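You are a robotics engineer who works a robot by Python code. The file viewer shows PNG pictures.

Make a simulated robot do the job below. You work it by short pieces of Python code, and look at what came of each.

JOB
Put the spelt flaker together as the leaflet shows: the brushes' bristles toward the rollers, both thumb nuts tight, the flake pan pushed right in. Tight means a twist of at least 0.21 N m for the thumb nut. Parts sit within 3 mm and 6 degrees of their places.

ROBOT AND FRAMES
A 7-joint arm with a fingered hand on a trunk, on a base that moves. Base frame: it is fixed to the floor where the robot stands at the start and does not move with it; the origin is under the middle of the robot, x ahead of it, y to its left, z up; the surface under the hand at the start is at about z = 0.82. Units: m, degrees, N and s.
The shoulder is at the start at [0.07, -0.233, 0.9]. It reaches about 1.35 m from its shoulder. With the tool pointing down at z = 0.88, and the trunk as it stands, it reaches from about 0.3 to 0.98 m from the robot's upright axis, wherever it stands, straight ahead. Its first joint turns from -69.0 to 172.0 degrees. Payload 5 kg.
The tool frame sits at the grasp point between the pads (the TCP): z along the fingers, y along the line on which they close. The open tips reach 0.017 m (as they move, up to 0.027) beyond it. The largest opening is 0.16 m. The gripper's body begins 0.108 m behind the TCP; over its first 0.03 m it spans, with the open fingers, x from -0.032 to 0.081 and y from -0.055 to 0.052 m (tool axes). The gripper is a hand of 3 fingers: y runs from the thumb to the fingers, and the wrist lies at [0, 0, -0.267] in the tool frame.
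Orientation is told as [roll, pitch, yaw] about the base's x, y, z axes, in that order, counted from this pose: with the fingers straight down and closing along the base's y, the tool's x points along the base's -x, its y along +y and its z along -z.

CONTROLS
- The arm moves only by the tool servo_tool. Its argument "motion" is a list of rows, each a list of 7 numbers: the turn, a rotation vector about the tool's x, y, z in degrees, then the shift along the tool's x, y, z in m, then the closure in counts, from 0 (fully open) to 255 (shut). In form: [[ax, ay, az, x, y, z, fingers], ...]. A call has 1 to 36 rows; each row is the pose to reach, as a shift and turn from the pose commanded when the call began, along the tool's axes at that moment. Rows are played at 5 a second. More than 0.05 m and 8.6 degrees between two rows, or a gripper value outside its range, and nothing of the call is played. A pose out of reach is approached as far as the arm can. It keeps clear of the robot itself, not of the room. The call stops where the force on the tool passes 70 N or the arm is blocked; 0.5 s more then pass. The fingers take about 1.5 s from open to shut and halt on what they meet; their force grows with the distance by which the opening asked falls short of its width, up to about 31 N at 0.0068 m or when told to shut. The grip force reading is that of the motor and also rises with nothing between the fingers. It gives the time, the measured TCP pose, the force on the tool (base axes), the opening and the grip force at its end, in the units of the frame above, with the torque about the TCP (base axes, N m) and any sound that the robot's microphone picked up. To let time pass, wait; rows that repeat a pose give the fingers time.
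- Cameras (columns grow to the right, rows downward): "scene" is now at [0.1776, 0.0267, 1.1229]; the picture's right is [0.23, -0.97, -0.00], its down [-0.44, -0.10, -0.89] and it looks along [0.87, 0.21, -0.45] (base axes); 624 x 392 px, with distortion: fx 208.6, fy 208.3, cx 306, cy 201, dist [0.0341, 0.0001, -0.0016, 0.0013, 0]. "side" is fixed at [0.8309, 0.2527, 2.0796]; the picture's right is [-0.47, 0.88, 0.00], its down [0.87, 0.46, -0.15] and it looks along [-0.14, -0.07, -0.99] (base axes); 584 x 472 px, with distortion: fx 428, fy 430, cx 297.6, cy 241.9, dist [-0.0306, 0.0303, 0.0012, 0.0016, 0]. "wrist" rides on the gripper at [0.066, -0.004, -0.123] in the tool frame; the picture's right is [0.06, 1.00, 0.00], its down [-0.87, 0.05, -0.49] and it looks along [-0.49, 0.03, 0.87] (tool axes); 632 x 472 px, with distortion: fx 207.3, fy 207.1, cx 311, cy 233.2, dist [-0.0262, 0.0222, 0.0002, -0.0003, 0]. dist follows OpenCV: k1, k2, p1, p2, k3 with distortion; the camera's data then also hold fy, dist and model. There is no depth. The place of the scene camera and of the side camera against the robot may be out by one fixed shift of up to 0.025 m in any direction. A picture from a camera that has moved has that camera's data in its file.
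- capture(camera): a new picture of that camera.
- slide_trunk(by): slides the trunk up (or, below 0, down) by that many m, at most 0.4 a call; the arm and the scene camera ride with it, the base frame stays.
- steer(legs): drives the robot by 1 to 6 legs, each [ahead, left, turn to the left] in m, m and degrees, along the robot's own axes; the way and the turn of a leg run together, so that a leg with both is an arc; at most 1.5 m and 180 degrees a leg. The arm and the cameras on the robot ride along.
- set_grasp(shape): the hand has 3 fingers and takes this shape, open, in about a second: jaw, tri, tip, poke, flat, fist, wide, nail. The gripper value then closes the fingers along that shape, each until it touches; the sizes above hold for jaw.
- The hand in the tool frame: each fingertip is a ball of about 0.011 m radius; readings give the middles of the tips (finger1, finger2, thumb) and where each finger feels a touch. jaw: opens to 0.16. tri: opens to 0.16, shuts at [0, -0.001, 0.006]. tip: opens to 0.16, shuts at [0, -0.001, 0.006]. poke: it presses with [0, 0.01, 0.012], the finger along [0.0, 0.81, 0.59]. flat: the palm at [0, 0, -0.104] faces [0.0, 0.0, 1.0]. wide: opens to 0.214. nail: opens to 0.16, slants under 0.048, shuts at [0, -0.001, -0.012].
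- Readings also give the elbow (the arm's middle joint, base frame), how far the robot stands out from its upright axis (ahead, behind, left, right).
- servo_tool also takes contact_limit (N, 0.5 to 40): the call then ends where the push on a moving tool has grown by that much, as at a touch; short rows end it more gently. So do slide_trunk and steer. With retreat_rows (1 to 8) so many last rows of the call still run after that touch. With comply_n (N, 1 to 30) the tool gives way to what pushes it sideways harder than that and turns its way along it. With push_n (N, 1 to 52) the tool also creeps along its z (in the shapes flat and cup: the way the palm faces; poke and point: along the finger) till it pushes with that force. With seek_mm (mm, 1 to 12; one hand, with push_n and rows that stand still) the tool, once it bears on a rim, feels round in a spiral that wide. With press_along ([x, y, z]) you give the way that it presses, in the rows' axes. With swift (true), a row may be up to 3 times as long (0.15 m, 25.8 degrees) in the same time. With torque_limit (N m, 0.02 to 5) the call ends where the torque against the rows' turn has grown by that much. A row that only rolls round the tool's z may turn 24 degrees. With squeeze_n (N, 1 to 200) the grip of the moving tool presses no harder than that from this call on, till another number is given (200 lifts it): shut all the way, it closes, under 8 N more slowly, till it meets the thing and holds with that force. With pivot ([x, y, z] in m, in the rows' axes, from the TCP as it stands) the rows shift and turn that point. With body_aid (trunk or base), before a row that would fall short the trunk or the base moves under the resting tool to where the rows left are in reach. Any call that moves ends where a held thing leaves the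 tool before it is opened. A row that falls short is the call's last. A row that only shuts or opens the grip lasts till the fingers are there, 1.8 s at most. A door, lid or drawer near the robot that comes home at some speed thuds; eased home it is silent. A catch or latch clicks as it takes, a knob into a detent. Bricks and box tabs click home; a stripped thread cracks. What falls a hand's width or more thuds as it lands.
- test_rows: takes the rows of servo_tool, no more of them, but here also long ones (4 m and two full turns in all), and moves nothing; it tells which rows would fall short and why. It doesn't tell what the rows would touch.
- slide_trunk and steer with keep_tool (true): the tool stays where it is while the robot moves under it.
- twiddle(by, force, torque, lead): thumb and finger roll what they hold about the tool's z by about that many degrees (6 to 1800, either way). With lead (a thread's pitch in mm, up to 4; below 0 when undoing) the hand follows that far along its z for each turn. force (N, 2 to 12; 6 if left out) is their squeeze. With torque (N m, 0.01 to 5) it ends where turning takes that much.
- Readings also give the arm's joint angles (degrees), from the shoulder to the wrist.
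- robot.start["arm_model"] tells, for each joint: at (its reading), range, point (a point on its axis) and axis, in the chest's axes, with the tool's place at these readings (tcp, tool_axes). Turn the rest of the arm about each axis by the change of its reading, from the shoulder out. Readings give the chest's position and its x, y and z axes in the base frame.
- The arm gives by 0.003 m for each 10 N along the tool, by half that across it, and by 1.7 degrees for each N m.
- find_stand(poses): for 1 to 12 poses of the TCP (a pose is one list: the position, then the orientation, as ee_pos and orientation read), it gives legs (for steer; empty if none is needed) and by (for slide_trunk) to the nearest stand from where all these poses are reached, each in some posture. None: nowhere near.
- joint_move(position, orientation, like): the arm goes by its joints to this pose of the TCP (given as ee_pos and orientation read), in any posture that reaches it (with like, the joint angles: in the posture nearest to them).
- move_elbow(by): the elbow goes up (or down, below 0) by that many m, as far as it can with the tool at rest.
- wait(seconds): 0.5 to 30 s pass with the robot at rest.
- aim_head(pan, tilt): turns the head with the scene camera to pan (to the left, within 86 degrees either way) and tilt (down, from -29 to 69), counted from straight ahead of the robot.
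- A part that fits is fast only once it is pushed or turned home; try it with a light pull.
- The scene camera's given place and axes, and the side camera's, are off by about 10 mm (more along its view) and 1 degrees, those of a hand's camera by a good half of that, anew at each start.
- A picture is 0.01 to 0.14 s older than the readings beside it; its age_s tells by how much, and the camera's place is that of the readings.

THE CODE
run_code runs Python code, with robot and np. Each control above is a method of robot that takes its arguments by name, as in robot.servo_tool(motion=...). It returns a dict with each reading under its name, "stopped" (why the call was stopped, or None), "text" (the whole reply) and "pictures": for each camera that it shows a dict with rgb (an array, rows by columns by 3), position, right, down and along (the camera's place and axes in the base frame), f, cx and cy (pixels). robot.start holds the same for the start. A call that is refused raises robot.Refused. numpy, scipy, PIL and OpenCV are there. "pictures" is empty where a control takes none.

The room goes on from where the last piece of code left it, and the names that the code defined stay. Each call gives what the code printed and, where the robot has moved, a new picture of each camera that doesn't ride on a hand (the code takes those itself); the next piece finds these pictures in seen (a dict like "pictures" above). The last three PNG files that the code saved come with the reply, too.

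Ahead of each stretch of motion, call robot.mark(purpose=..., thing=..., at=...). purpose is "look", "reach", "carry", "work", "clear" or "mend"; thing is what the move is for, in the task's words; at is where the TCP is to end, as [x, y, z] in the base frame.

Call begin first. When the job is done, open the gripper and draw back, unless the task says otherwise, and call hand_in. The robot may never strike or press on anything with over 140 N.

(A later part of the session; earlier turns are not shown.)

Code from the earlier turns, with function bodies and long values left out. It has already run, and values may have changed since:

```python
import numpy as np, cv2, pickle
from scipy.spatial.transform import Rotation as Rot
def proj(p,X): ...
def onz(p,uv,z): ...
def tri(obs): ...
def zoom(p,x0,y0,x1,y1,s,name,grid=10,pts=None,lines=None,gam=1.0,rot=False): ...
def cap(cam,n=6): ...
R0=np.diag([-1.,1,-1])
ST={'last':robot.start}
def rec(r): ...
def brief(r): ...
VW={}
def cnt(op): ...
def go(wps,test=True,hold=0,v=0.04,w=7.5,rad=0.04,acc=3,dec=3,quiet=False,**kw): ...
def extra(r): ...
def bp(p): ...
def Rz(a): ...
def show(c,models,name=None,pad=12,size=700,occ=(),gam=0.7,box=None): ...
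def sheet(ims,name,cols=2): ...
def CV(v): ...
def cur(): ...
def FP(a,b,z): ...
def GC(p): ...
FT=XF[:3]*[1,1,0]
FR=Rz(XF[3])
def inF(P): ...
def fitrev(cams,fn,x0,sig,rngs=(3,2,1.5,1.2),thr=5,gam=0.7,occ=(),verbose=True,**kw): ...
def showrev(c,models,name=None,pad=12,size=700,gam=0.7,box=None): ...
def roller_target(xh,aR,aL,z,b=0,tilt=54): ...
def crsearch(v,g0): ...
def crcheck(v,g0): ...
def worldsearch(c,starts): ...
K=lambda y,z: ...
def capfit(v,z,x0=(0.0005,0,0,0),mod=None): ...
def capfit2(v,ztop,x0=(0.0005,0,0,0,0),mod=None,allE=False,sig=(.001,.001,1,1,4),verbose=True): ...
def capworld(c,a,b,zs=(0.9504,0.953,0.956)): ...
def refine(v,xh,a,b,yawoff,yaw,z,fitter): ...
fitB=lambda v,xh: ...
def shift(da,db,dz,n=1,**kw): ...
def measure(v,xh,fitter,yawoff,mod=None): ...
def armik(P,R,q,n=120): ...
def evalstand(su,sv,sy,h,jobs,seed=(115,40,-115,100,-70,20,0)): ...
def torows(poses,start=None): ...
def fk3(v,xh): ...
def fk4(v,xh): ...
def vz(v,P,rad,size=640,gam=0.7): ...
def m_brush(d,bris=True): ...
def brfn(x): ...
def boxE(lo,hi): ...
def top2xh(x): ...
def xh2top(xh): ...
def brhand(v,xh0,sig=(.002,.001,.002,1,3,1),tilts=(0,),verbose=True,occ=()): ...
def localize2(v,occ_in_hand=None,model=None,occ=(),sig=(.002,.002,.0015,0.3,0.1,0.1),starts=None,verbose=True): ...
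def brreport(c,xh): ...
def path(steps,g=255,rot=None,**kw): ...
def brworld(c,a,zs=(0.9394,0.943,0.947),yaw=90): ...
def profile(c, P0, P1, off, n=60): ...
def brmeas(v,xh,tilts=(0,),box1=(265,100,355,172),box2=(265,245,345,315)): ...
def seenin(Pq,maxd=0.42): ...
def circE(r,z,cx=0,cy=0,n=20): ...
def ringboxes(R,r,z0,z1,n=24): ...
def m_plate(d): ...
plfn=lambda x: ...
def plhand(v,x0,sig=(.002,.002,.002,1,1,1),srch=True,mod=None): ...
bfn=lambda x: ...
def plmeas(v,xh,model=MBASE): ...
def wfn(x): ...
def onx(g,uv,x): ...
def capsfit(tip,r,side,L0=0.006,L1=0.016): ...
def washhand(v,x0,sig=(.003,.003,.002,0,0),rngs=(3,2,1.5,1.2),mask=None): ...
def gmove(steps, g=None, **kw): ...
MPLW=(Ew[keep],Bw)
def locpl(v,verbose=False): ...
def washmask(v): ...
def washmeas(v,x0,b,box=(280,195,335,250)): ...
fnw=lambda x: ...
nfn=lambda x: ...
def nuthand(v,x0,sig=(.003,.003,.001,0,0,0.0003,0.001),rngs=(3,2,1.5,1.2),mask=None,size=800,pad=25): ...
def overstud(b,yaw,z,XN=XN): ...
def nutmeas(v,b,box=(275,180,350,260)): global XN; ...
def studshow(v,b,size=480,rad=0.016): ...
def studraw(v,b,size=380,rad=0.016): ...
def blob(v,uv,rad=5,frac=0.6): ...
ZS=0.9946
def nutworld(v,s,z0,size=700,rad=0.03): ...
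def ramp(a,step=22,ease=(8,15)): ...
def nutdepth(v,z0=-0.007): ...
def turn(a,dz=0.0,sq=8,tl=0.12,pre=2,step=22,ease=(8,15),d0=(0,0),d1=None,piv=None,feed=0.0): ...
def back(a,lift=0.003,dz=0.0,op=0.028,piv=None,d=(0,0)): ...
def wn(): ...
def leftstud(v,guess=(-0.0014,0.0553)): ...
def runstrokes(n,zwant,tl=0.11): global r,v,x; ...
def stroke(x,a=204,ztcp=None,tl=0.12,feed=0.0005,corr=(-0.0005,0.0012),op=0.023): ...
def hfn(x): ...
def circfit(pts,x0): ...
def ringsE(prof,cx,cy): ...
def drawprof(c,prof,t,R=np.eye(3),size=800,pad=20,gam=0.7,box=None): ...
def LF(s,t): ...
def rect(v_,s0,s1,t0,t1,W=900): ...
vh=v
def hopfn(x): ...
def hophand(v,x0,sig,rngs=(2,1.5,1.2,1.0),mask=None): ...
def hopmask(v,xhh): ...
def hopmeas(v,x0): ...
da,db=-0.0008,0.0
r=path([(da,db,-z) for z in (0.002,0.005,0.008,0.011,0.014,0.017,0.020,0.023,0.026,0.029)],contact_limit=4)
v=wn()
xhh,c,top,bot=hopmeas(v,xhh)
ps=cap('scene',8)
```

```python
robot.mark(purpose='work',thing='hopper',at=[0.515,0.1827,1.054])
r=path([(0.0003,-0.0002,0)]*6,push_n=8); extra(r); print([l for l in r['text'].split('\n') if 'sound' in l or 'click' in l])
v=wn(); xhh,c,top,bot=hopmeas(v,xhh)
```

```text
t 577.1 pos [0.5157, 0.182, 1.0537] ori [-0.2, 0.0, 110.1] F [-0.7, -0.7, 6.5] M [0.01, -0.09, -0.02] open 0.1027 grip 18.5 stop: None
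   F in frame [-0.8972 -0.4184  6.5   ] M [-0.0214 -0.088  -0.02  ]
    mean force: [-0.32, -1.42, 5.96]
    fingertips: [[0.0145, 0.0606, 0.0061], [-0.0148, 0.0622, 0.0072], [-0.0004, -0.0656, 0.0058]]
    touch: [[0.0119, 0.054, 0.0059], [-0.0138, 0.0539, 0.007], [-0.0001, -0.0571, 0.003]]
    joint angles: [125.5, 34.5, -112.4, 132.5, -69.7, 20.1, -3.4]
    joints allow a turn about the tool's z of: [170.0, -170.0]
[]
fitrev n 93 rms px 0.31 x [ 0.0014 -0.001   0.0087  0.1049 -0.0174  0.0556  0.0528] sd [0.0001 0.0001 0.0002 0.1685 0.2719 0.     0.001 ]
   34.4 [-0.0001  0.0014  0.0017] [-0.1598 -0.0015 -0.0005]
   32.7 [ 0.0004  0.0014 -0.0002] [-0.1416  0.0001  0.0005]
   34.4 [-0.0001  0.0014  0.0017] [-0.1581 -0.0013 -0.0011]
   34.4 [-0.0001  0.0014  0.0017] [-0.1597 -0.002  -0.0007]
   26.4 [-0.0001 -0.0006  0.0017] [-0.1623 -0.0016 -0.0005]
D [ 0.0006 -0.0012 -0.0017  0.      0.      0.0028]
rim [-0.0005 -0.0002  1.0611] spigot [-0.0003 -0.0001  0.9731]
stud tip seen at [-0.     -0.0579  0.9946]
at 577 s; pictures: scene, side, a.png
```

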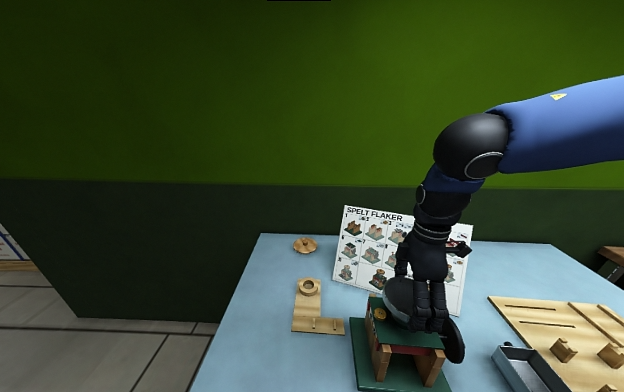

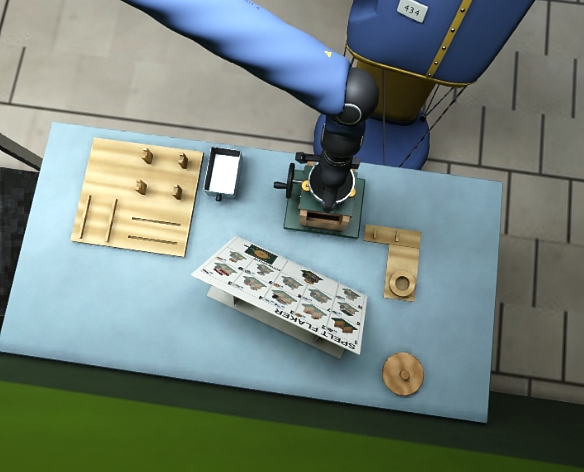

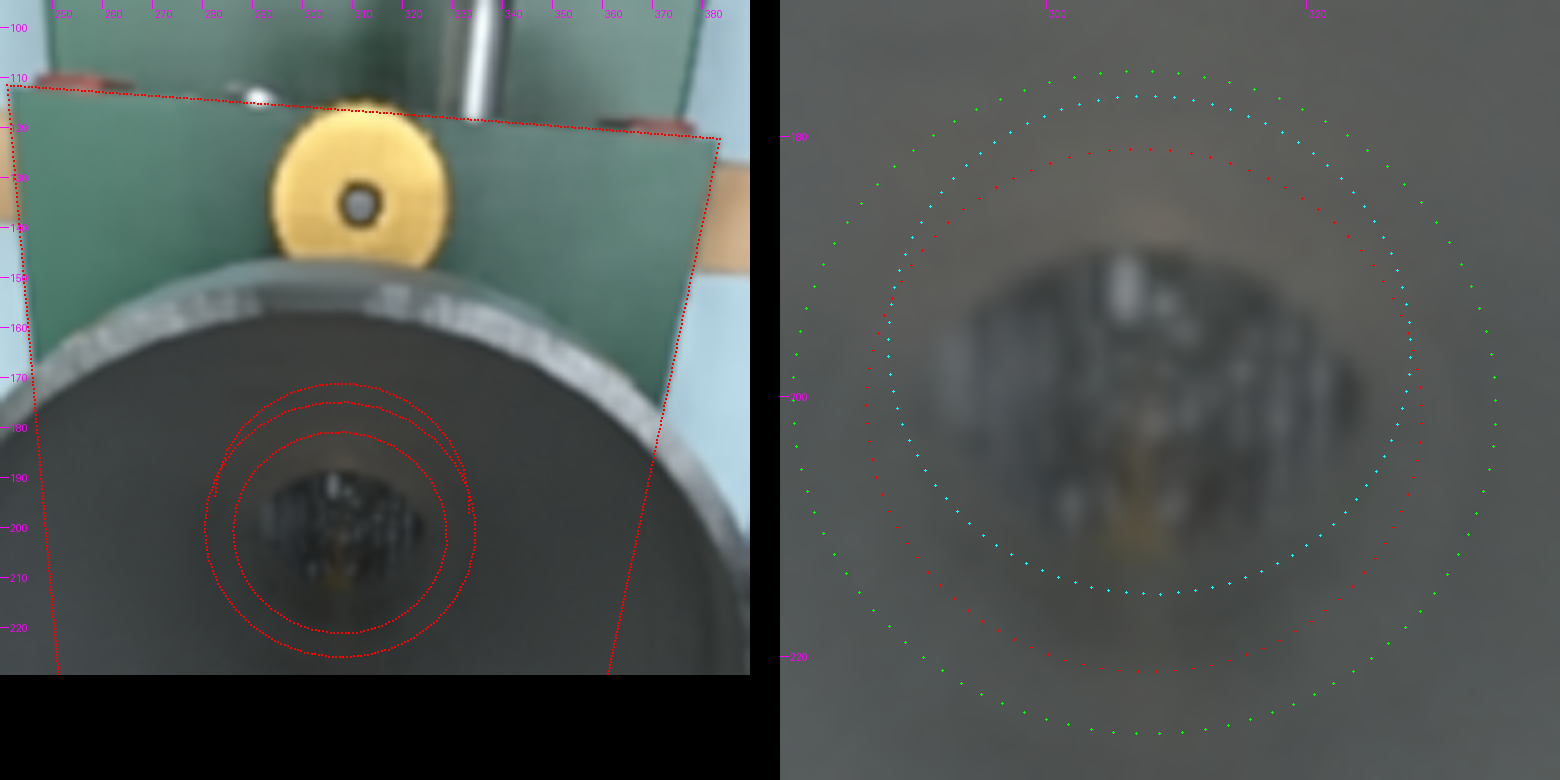

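```python
vsL=[vh,'w%d'%(int(vh[1:])+1),'w99','w172','w121']; print(vsL)
P=tri([(CV(vh),(94.7,199.5)),(CV('w99'),(262.3,344.3)),(CV('w172'),(251.7,371.3)),(CV('w121'),(577.5,281.7))]); print(P)
Pk=P[0]
lfn=lambda x:([[x[4]-0.004,x[4],x[3]],[x[4],x[2],x[5]]],np.array([x[0],x[1],0]),np.eye(3))
cs=[CV(v_) for v_ in vsL[:2]+['w99','w121']]
xl=fitrev(cs,lfn,[Pk[0],Pk[1],Pk[2],0.0565,Pk[2]-0.024,0.0125],(.004,.004,.004,.003,.004,.001),rngs=(4,3,2,1.5),nc=60,nl=4)
sheet([showrev(c_,[lfn(xl)],size=800,pad=8) for c_ in cs],'a.png',2)
```

```text
['w187', 'w188', 'w99', 'w172', 'w121']
(array([0.8488, 0.6023, 0.8477]), [array([-0.6, -0.4]), array([-0.7, -0.7]), array([0.3, 1.3]), array([-0.7, -1.4])])
fitrev n 608 rms px 0.72 x [0.8437 0.5987 0.8528 0.0576 0.8326 0.0132] sd [0.0003 0.0002 0.0003 0.0001 0.0003 0.0001]
at 577 s; pictures: a.png
```

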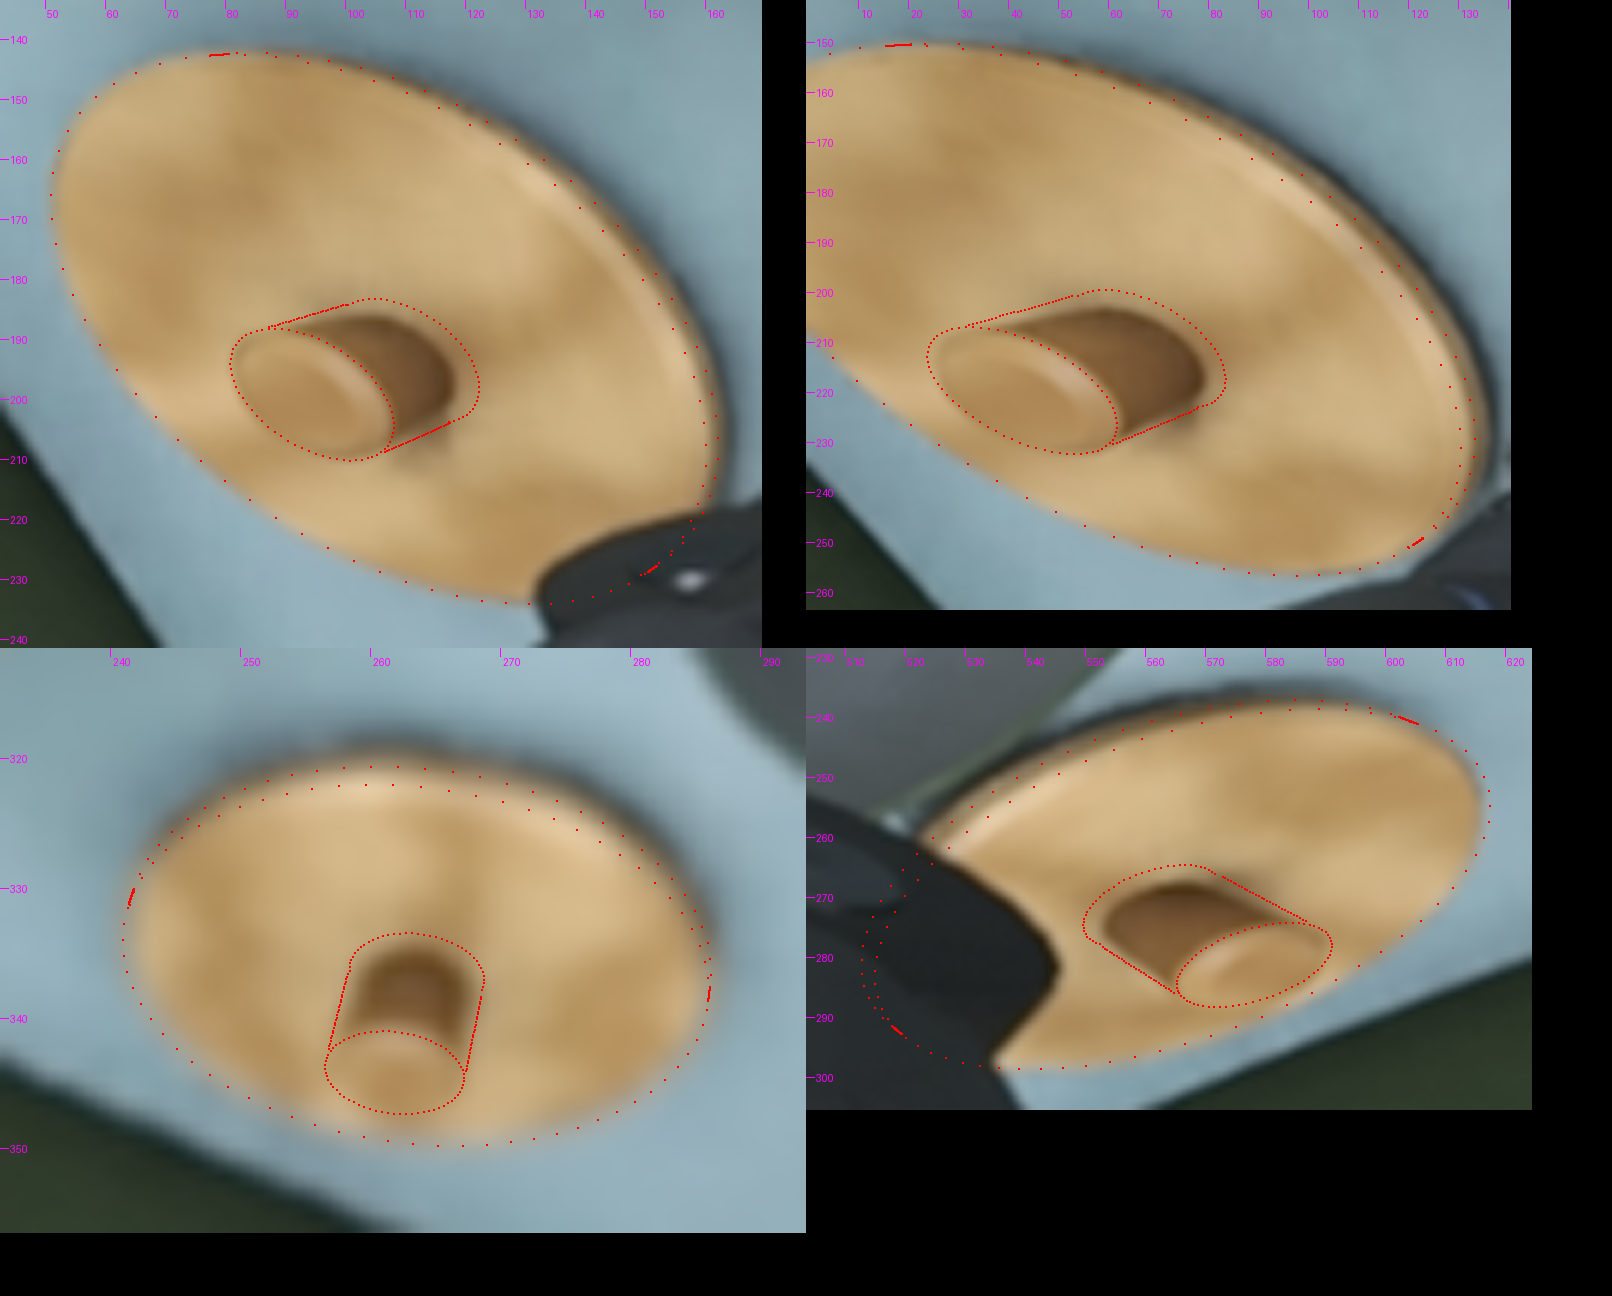

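```python
p0,Rc=cur(); up=p0+np.array([0,0,0.045])
robot.mark(purpose='clear',thing='hopper',at=[float(q) for q in up])
r=gmove([(0,0,0.0005),(0,0,0.003),(0,0,0.014),(0,0,0.030),(0,0,0.043)],g=cnt(0.122))
v=wn(); VW[v]['note']='hopper released'
LC=np.array([0.8437,0.5987,0.853])
hov=np.r_[LC[:2],0.897]-Rz(105)@np.array([0,0.003,0])
robot.mark(purpose='reach',thing='lid',at=[float(hov[0]),float(hov[1]),0.854])
r=go([([0.545,0.30,1.105],110,cnt(0.10)),([0.63,0.49,1.04],108,cnt(0.06)),([0.78,0.59,0.96],105,cnt(0.046)),(hov+[0,0,0.025],105,cnt(0.046)),(hov,105,cnt(0.046))],v=0.045,rad=0.05)
vrel=v
if r is not None:
    extra(r); v=wn(); c=CV(v)
    sheet([showrev(c,[lfn(xl)],size=800,pad=15),zoom(VW[v],0,0,632,472,1,None,grid=50,gam=0.7),zoom(VW[vrel],200,80,420,300,4,None,grid=20,gam=0.7)],'a.png',2)
```

```text
t 580.4 pos [0.5122, 0.182, 1.0951] ori [-0.1, -0.1, 110.1] F [0.0, 0.0, -0.5] M [-0.02, -0.01, 0.0] open 0.1214 grip 0.1 stop: None
    fingertips: [[0.0148, 0.0707, 0.0058], [-0.0153, 0.0715, 0.0069], [0.0007, -0.0732, 0.0053]]
    joint angles: [128.3, 35.1, -109.9, 131.8, -71.7, 24.8, -3.9]
    joints allow a turn about the tool's z of: [170.0, -170.0]
t 584.9 pos [0.8507, 0.6014, 0.8966] ori [0.1, 0.2, 105.1] F [0.2, -0.1, 0.9] M [0.01, 0.04, 0.02] open 0.0465 grip 0.0 stop: None
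    fingertips: [[0.0153, 0.0327, 0.0064], [-0.0145, 0.0326, 0.0067], [-0.0002, -0.0351, 0.0042]]
    joint angles: [100.1, -21.0, -136.4, 34.5, -65.4, 45.4, -32.3]
    joints allow a turn about the tool's z of: [220.0, -150.0]
    fingertips: [[0.0153, 0.0327, 0.0064], [-0.0145, 0.0326, 0.0067], [-0.0002, -0.0351, 0.0042]]
    joint angles: [100.1, -21.0, -136.4, 34.5, -65.4, 45.4, -32.3]
    joints allow a turn about the tool's z of: [220.0, -150.0]
None origin 0 0 scale 1 (u=x0+X/s-.5)
None origin 200 80 scale 4 (u=x0+X/s-.5)
at 585 s; pictures: scene, side, a.png
```

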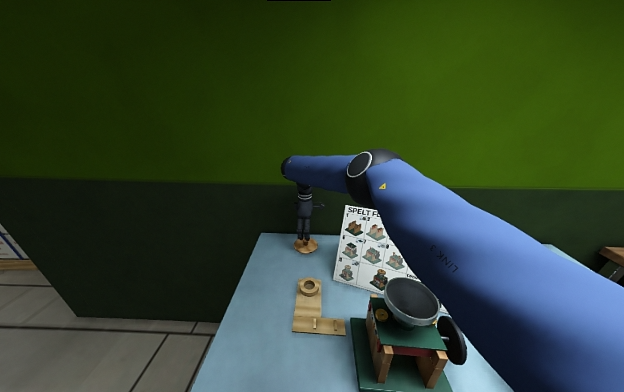

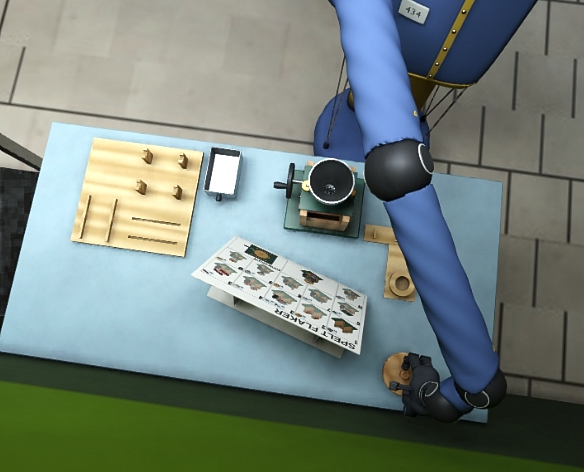

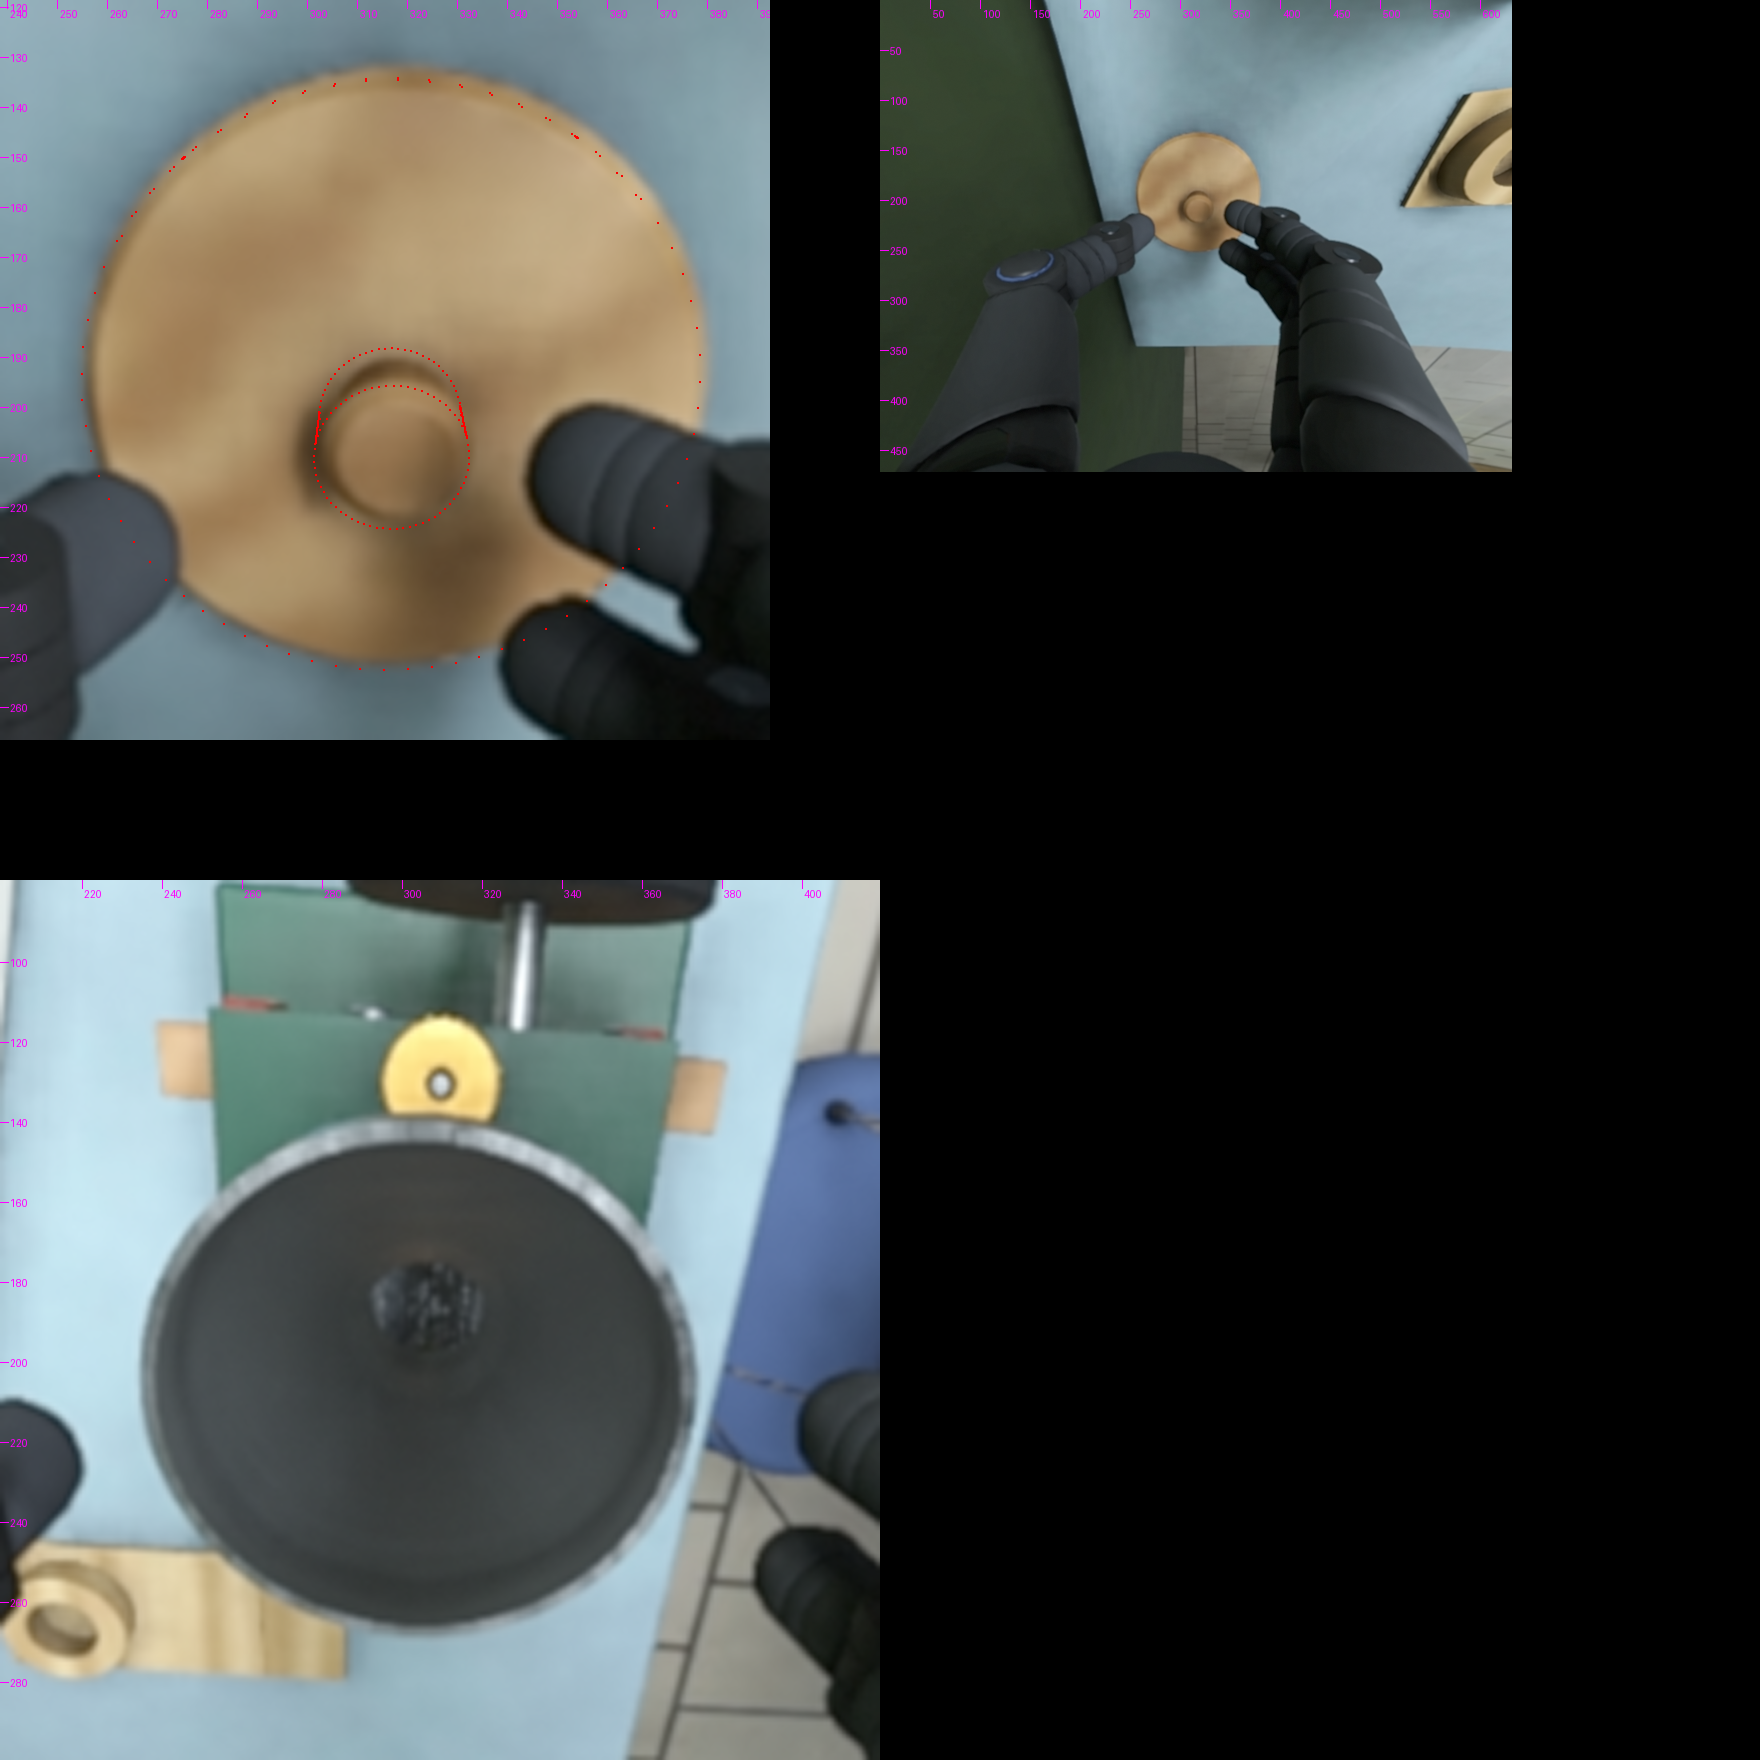

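```python
vl=v
def lidfn(x): return ([[-0.004,0,x[5]]],np.array(x[:3]),Rot.from_rotvec(np.radians([x[3],x[4],0])).as_matrix())
def lidhand(v,x0,sig,rngs=(3,2,1.5,1.2),mask=None,size=800):
    g=GC(VW[v]); g['mask']=washmask(v) if mask is None else mask
    x=fitrev([g],lidfn,x0,sig,rngs=rngs,nc=72,nl=1); m=lidfn(x)
    return x,drawprof(g,[(0,x[5]),(0.0195,0.0125),(0,0.011),(-0.004,x[5])],m[1],m[2],size=size,gam=0.7,pad=10)
c=CV(v); G=c['tR']@R0.T; x0=G.T@(np.array([xl[0],xl[1],0.8326])-c['tp']); print(x0)
xlh,im=lidhand(v,[x0[0]-0.002,x0[1]+0.001,x0[2],0,0,0.0576],(.003,.003,.0003,0.01,0.01,.001))
print('world',c['tp']+G@xlh[:3])
# mounted hopper from the release picture
xr,im2=hophand(vrel,[0.001,-0.004,-0.034,0,0,0.0556,0.0528],(.003,.003,.003,0.5,0.5,.00003,.001),rngs=(4,3,2,1.5,1.2))
VW[vrel]['mask']=hopmask(vrel,xr); est=ST.get('est'); cr=locpl(vrel); ST['est']=None
print('hopper rim in plate frame',inF(cr['tp']+cr['tR']@R0.T@xr[:3]))
sheet([im,im2],'a.png',2)
```

```text
[ 0.0008  0.0071 -0.0636]
fitrev n 82 rms px 0.32 x [-0.0011  0.008  -0.0636  0.0003  0.0001  0.0574] sd [0.0002 0.0001 0.0003 0.01   0.01   0.0001]
world [0.8434 0.5966 0.8326]
fitrev n 63 rms px 0.58 x [ 0.0031 -0.0053 -0.0345  2.8194  1.9705  0.0556  0.0528] sd [0.0001 0.0002 0.0005 0.4909 0.6864 0.     0.001 ]
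D [ 0.0017 -0.0009 -0.0018 -0.      0.      0.0003]
hopper rim in plate frame [0.0018 0.0024 1.0587]
at 585 s; pictures: a.png
```

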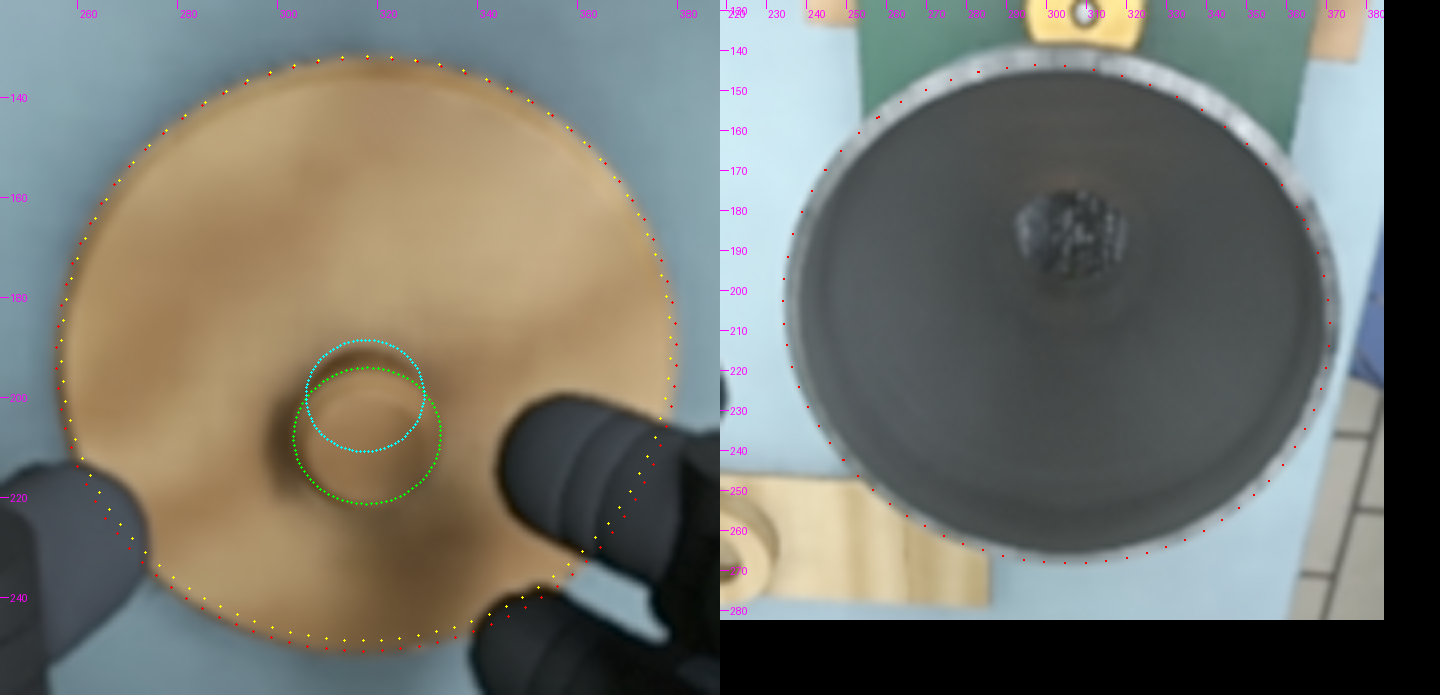

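```python
dx,dy=-0.0011,0.005
r=gmove([(dx*f,dy*f,z) for f,z in [(0.4,-0.006),(0.9,-0.017),(1,-0.029),(1,-0.036),(1,-0.040),(1,-0.041)]],g=cnt(0.038),contact_limit=2.5)
v=wn(); xlh,im=lidhand(v,[0,0.003,-0.0226,0,0,0.0574],(.003,.003,.003,0.01,0.01,.00003),rngs=(5,3,2,1.5,1.2)); im.save('a.png')
xr,im2=hophand(vrel,[0.0005,-0.0045,-0.032,0,0,0.0556,0.0528],(.001,.001,.001,0.3,0.3,.00003,.001),rngs=(1.5,1.2,1.0),mask=washmask(vrel)); cr=CV(vrel)
print('hopper rim in plate frame',inF(cr['tp']+cr['tR']@R0.T@xr[:3])); sheet([im,im2],'a.png',2)
```

```text
t 587.2 pos [0.8451, 0.5962, 0.8547] ori [0.1, 0.2, 105.1] F [-0.4, -0.3, -0.4] M [0.0, -0.04, 0.02] open 0.0382 grip 0.1 stop: None
    fingertips: [[0.0153, 0.0295, 0.005], [-0.0154, 0.0284, 0.0063], [0.0, -0.0312, 0.0047]]
    joint angles: [97.8, -20.1, -135.2, 36.0, -63.9, 41.7, -31.0]
    joints allow a turn about the tool's z of: [220.0, -150.0]
fitrev n 81 rms px 0.28 x [ 0.0009  0.002  -0.0216 -0.0002  0.0001  0.0574] sd [0.0001 0.0001 0.0002 0.01   0.01   0.    ]
fitrev n 133 rms px 0.27 x [ 0.0002 -0.0033 -0.0329 -0.0082 -0.2076  0.0556  0.0528] sd [0.0001 0.0001 0.0002 0.199  0.2332 0.     0.001 ]
hopper rim in plate frame [-0.0001 -0.0005  1.0604]
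at 587 s; pictures: scene, side, a.png
```

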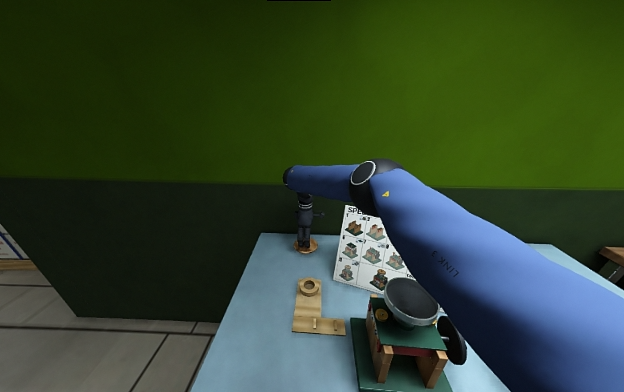

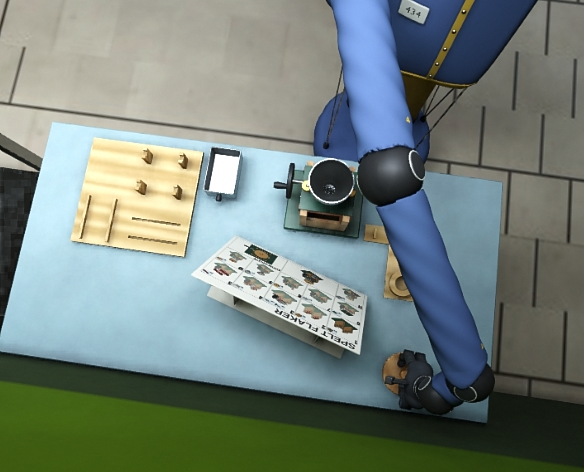

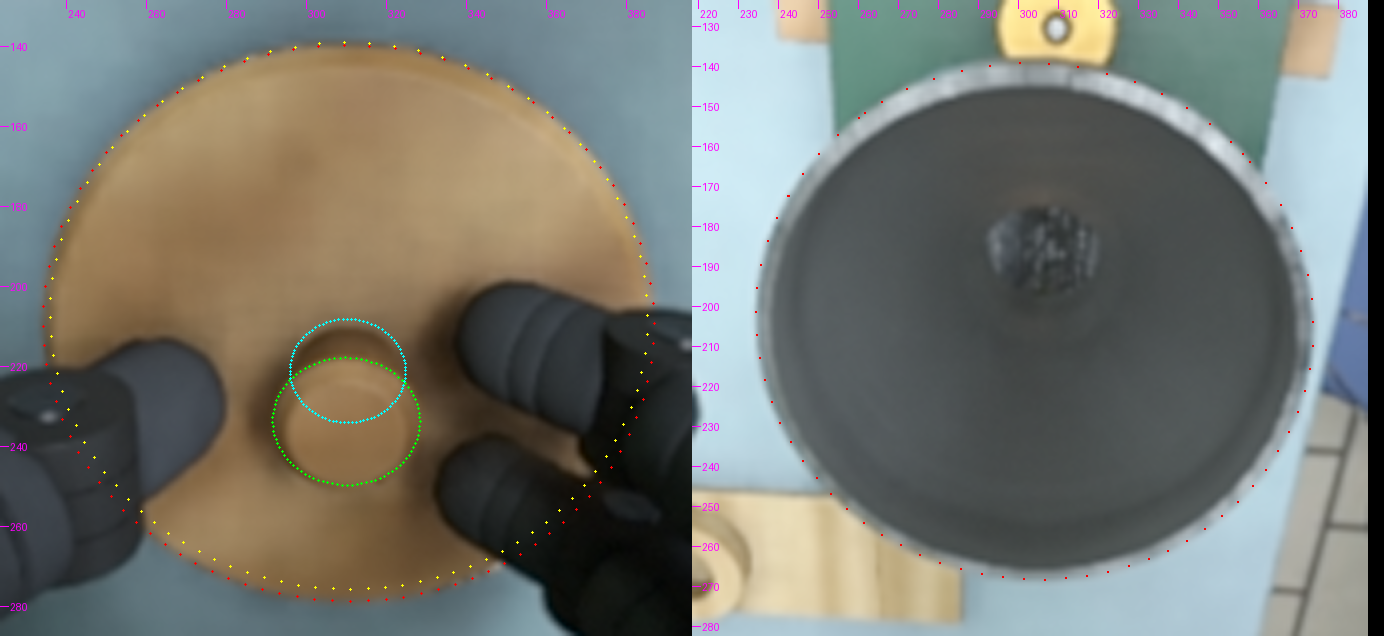

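```python
rows=[[0,0,0,-0.0007,-0.0008,0,255]]*5
r=rec(robot.servo_tool(motion=[[float(q) for q in w_] for w_ in rows],squeeze_n=15)); ST['g']=255; brief(r); extra(r)
v=wn(); xlh,im=lidhand(v,xlh,(.003,.003,.003,1,1,.00003),rngs=(3,2,1.5,1.2)); im.save('a.png')
```

```text
t 588.7 pos [0.8458, 0.5973, 0.8546] ori [0.1, 0.2, 105.1] F [-0.1, 0.9, -0.3] M [0.02, -0.03, 0.02] open 0.0169 grip 10.2 stop: None
    mean force: [0.19, -0.07, 0.11]
    fingertips: [[0.0145, 0.0171, 0.006], [-0.0155, 0.0158, 0.0061], [-0.0005, -0.0184, 0.0041]]
    touch: [[0.0095, 0.011, 0.0046], [-0.0101, 0.0103, 0.005], [-0.0003, -0.0103, 0.0028]]
    joint angles: [97.6, -20.4, -135.5, 35.5, -63.9, 42.0, -31.1]
    joints allow a turn about the tool's z of: [220.0, -150.0]
fitrev n 78 rms px 0.26 x [-0.0001  0.0026 -0.0201 -1.1092 -0.0046  0.0574] sd [0.0001 0.0001 0.0003 0.4699 0.3166 0.    ]
at 589 s; pictures: scene, side, a.png
```

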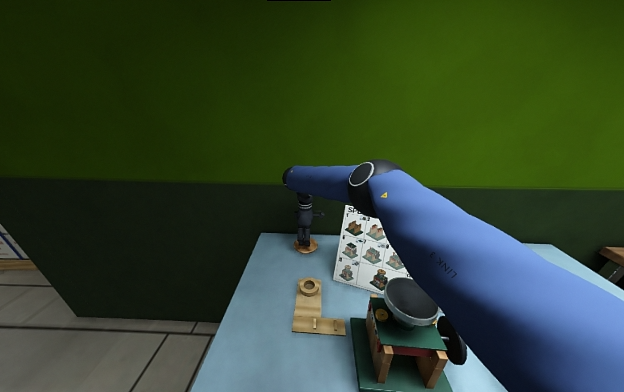

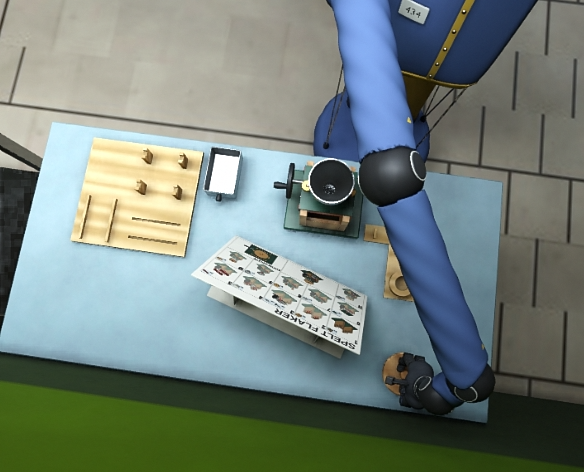

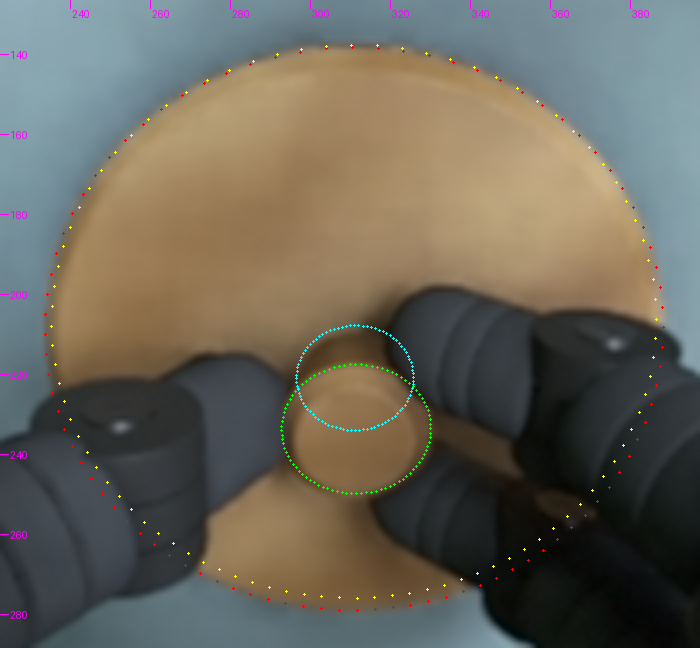

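```python
p0,Rc=cur()
hov=FP(0.0,0.001,1.112)-Rz(110)@np.array([xlh[0],xlh[1],0])
robot.mark(purpose='carry',thing='lid',at=[float(hov[0]),float(hov[1]),1.09])
r=go([(p0+[0,0,0.045],105),([0.77,0.59,0.97],105),([0.62,0.48,1.09],108),([0.545,0.29,1.138],110),(hov+[0,0,0.02],110),(hov,110)],v=0.038,rad=0.05,acc=4,dec=4)
if r is not None:
    extra(r); v=wn(); xlh,im=lidhand(v,xlh,(.003,.003,.003,2,2,.00003),rngs=(3,2,1.5,1.2)); c=CV(v)
    ps=cap('scene',8)
    sheet([im,show(c,[(*MPLW,FT,FR)],size=800,pad=50),zoom(ps,360,230,460,350,7,None,gam=0.7)],'a.png',2)
```

```text
t 594.2 pos [0.5203, 0.1862, 1.1101] ori [0.0, -0.2, 109.8] F [0.5, 0.7, -0.4] M [-0.03, 0.04, -0.02] open 0.0153 grip 15.0 stop: None
    fingertips: [[0.015, 0.0162, 0.0063], [-0.0155, 0.0158, 0.0061], [-0.0005, -0.0184, 0.0041]]
    touch: [[0.0086, 0.0103, 0.0045], [-0.0106, 0.0104, 0.0054], [0.0001, -0.0103, 0.0036]]
    joint angles: [131.3, 34.4, -112.3, 130.6, -69.8, 26.7, -4.5]
    joints allow a turn about the tool's z of: [170.0, -170.0]
    fingertips: [[0.015, 0.0162, 0.0063], [-0.0155, 0.0158, 0.0061], [-0.0005, -0.0184, 0.0041]]
    touch: [[0.0086, 0.0103, 0.0045], [-0.0106, 0.0104, 0.0054], [0.0001, -0.0103, 0.0036]]
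    joint angles: [131.3, 34.4, -112.3, 130.6, -69.8, 26.7, -4.5]
    joints allow a turn about the tool's z of: [170.0, -170.0]
fitrev n 75 rms px 0.34 x [-0.0001  0.0023 -0.0209 -1.4741 -1.5711  0.0574] sd [0.0001 0.0001 0.0003 0.4924 0.3936 0.    ]
None origin 360 230 scale 7 (u=x0+X/s-.5)
at 594 s; pictures: scene, side, a.png
```

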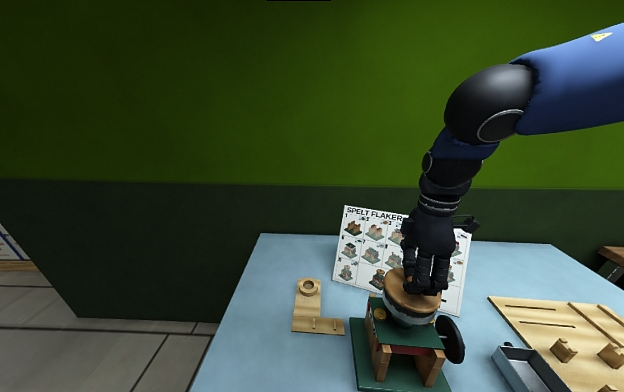

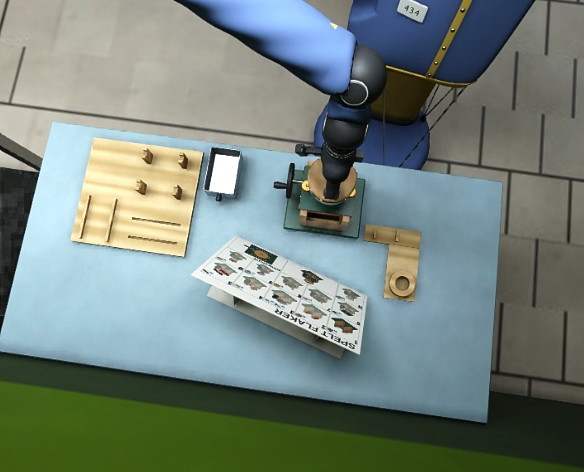

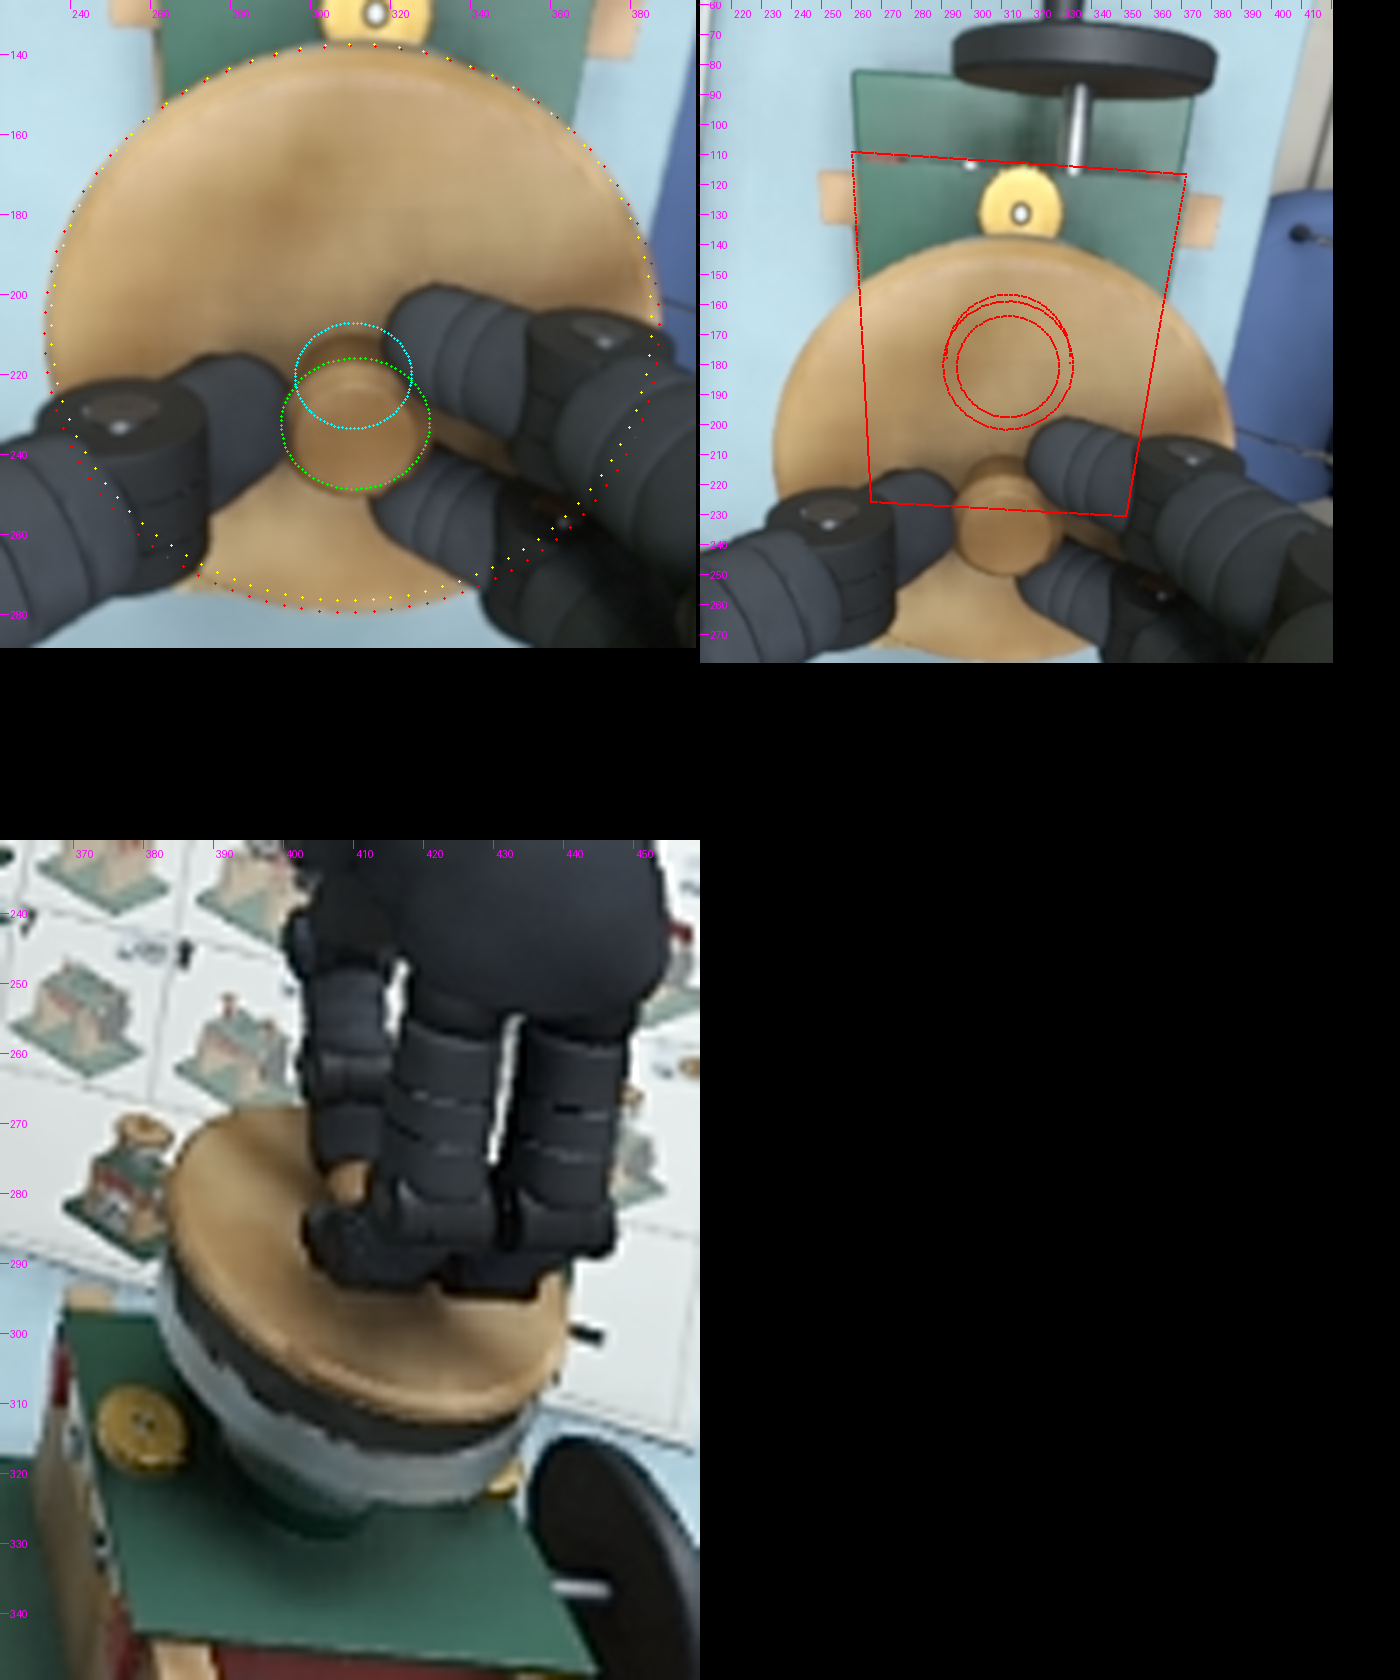

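```python
def lidmeas(v,x0):
    VW[v].pop('mask',None)
    x,im=lidhand(v,x0,(.002,.002,.002,1.5,1.5,.00003),rngs=(3,2,1.5,1.2))
    g=GC(VW[v]); m=np.zeros(g['rgb'].shape[:2],np.uint8); th=np.linspace(0,2*np.pi,90); R=Rot.from_rotvec(np.radians([x[3],x[4],0])).as_matrix()
    P=np.vstack([np.c_[0.059*np.cos(th),0.059*np.sin(th),np.full(90,z)] for z in (0,-0.006)])@R.T+x[:3]
    cv2.fillConvexPoly(m,cv2.convexHull(np.round(proj(g,P)).astype(np.int32)),1); m[200:]=1
    VW[v]['mask']=m>0; c=locpl(v,verbose=True); G=c['tR']@R0.T
    top=inF(c['tp']+G@x[:3]); n=FR.T@G@R[:,2]; print('flange top',top,'normal',n)
    uv=proj(c,FP(-0.0005,-0.0574,ZS))[0]; b_=blob(v,uv,3,0.5); print('stud tip seen at',inF(np.ravel(onz(c,b_,ZS))))
    sheet([im,show(c,[(*MPLW,FT,FR)],size=800,box=(240,95,390,200))],'a.png',2)
    return x,c,top,n
xlh,c,top,nl_=lidmeas(v,xlh)
```

```text
fitrev n 75 rms px 0.33 x [-0.0001  0.0023 -0.021  -1.5146 -1.6404  0.0574] sd [0.0001 0.0001 0.0003 0.4845 0.3875 0.    ]
   24.1 [-0.0009  0.0001  0.0024] [-0.26   -0.0001  0.0006]
   19.1 [ 0.0004  0.     -0.0035] [-0.2702  0.0007  0.001 ]
   24.1 [-0.001   0.0001  0.0024] [-0.2529  0.0003 -0.0004]
   33.8 [-0.0013  0.0025  0.0023] [ 0.043  -0.0003  0.0006]
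   23.1 [-0.0012 -0.0003  0.0024] [-0.0042  0.0005  0.0008]
D [ 0.002  -0.0019 -0.0023  0.     -0.     -0.0007]
flange top [ 0.0015 -0.0008  1.0868] normal [-0.0274 -0.0318  0.9991]
stud tip seen at [ 0.0002 -0.0577  0.9946]
at 594 s; pictures: a.png
```

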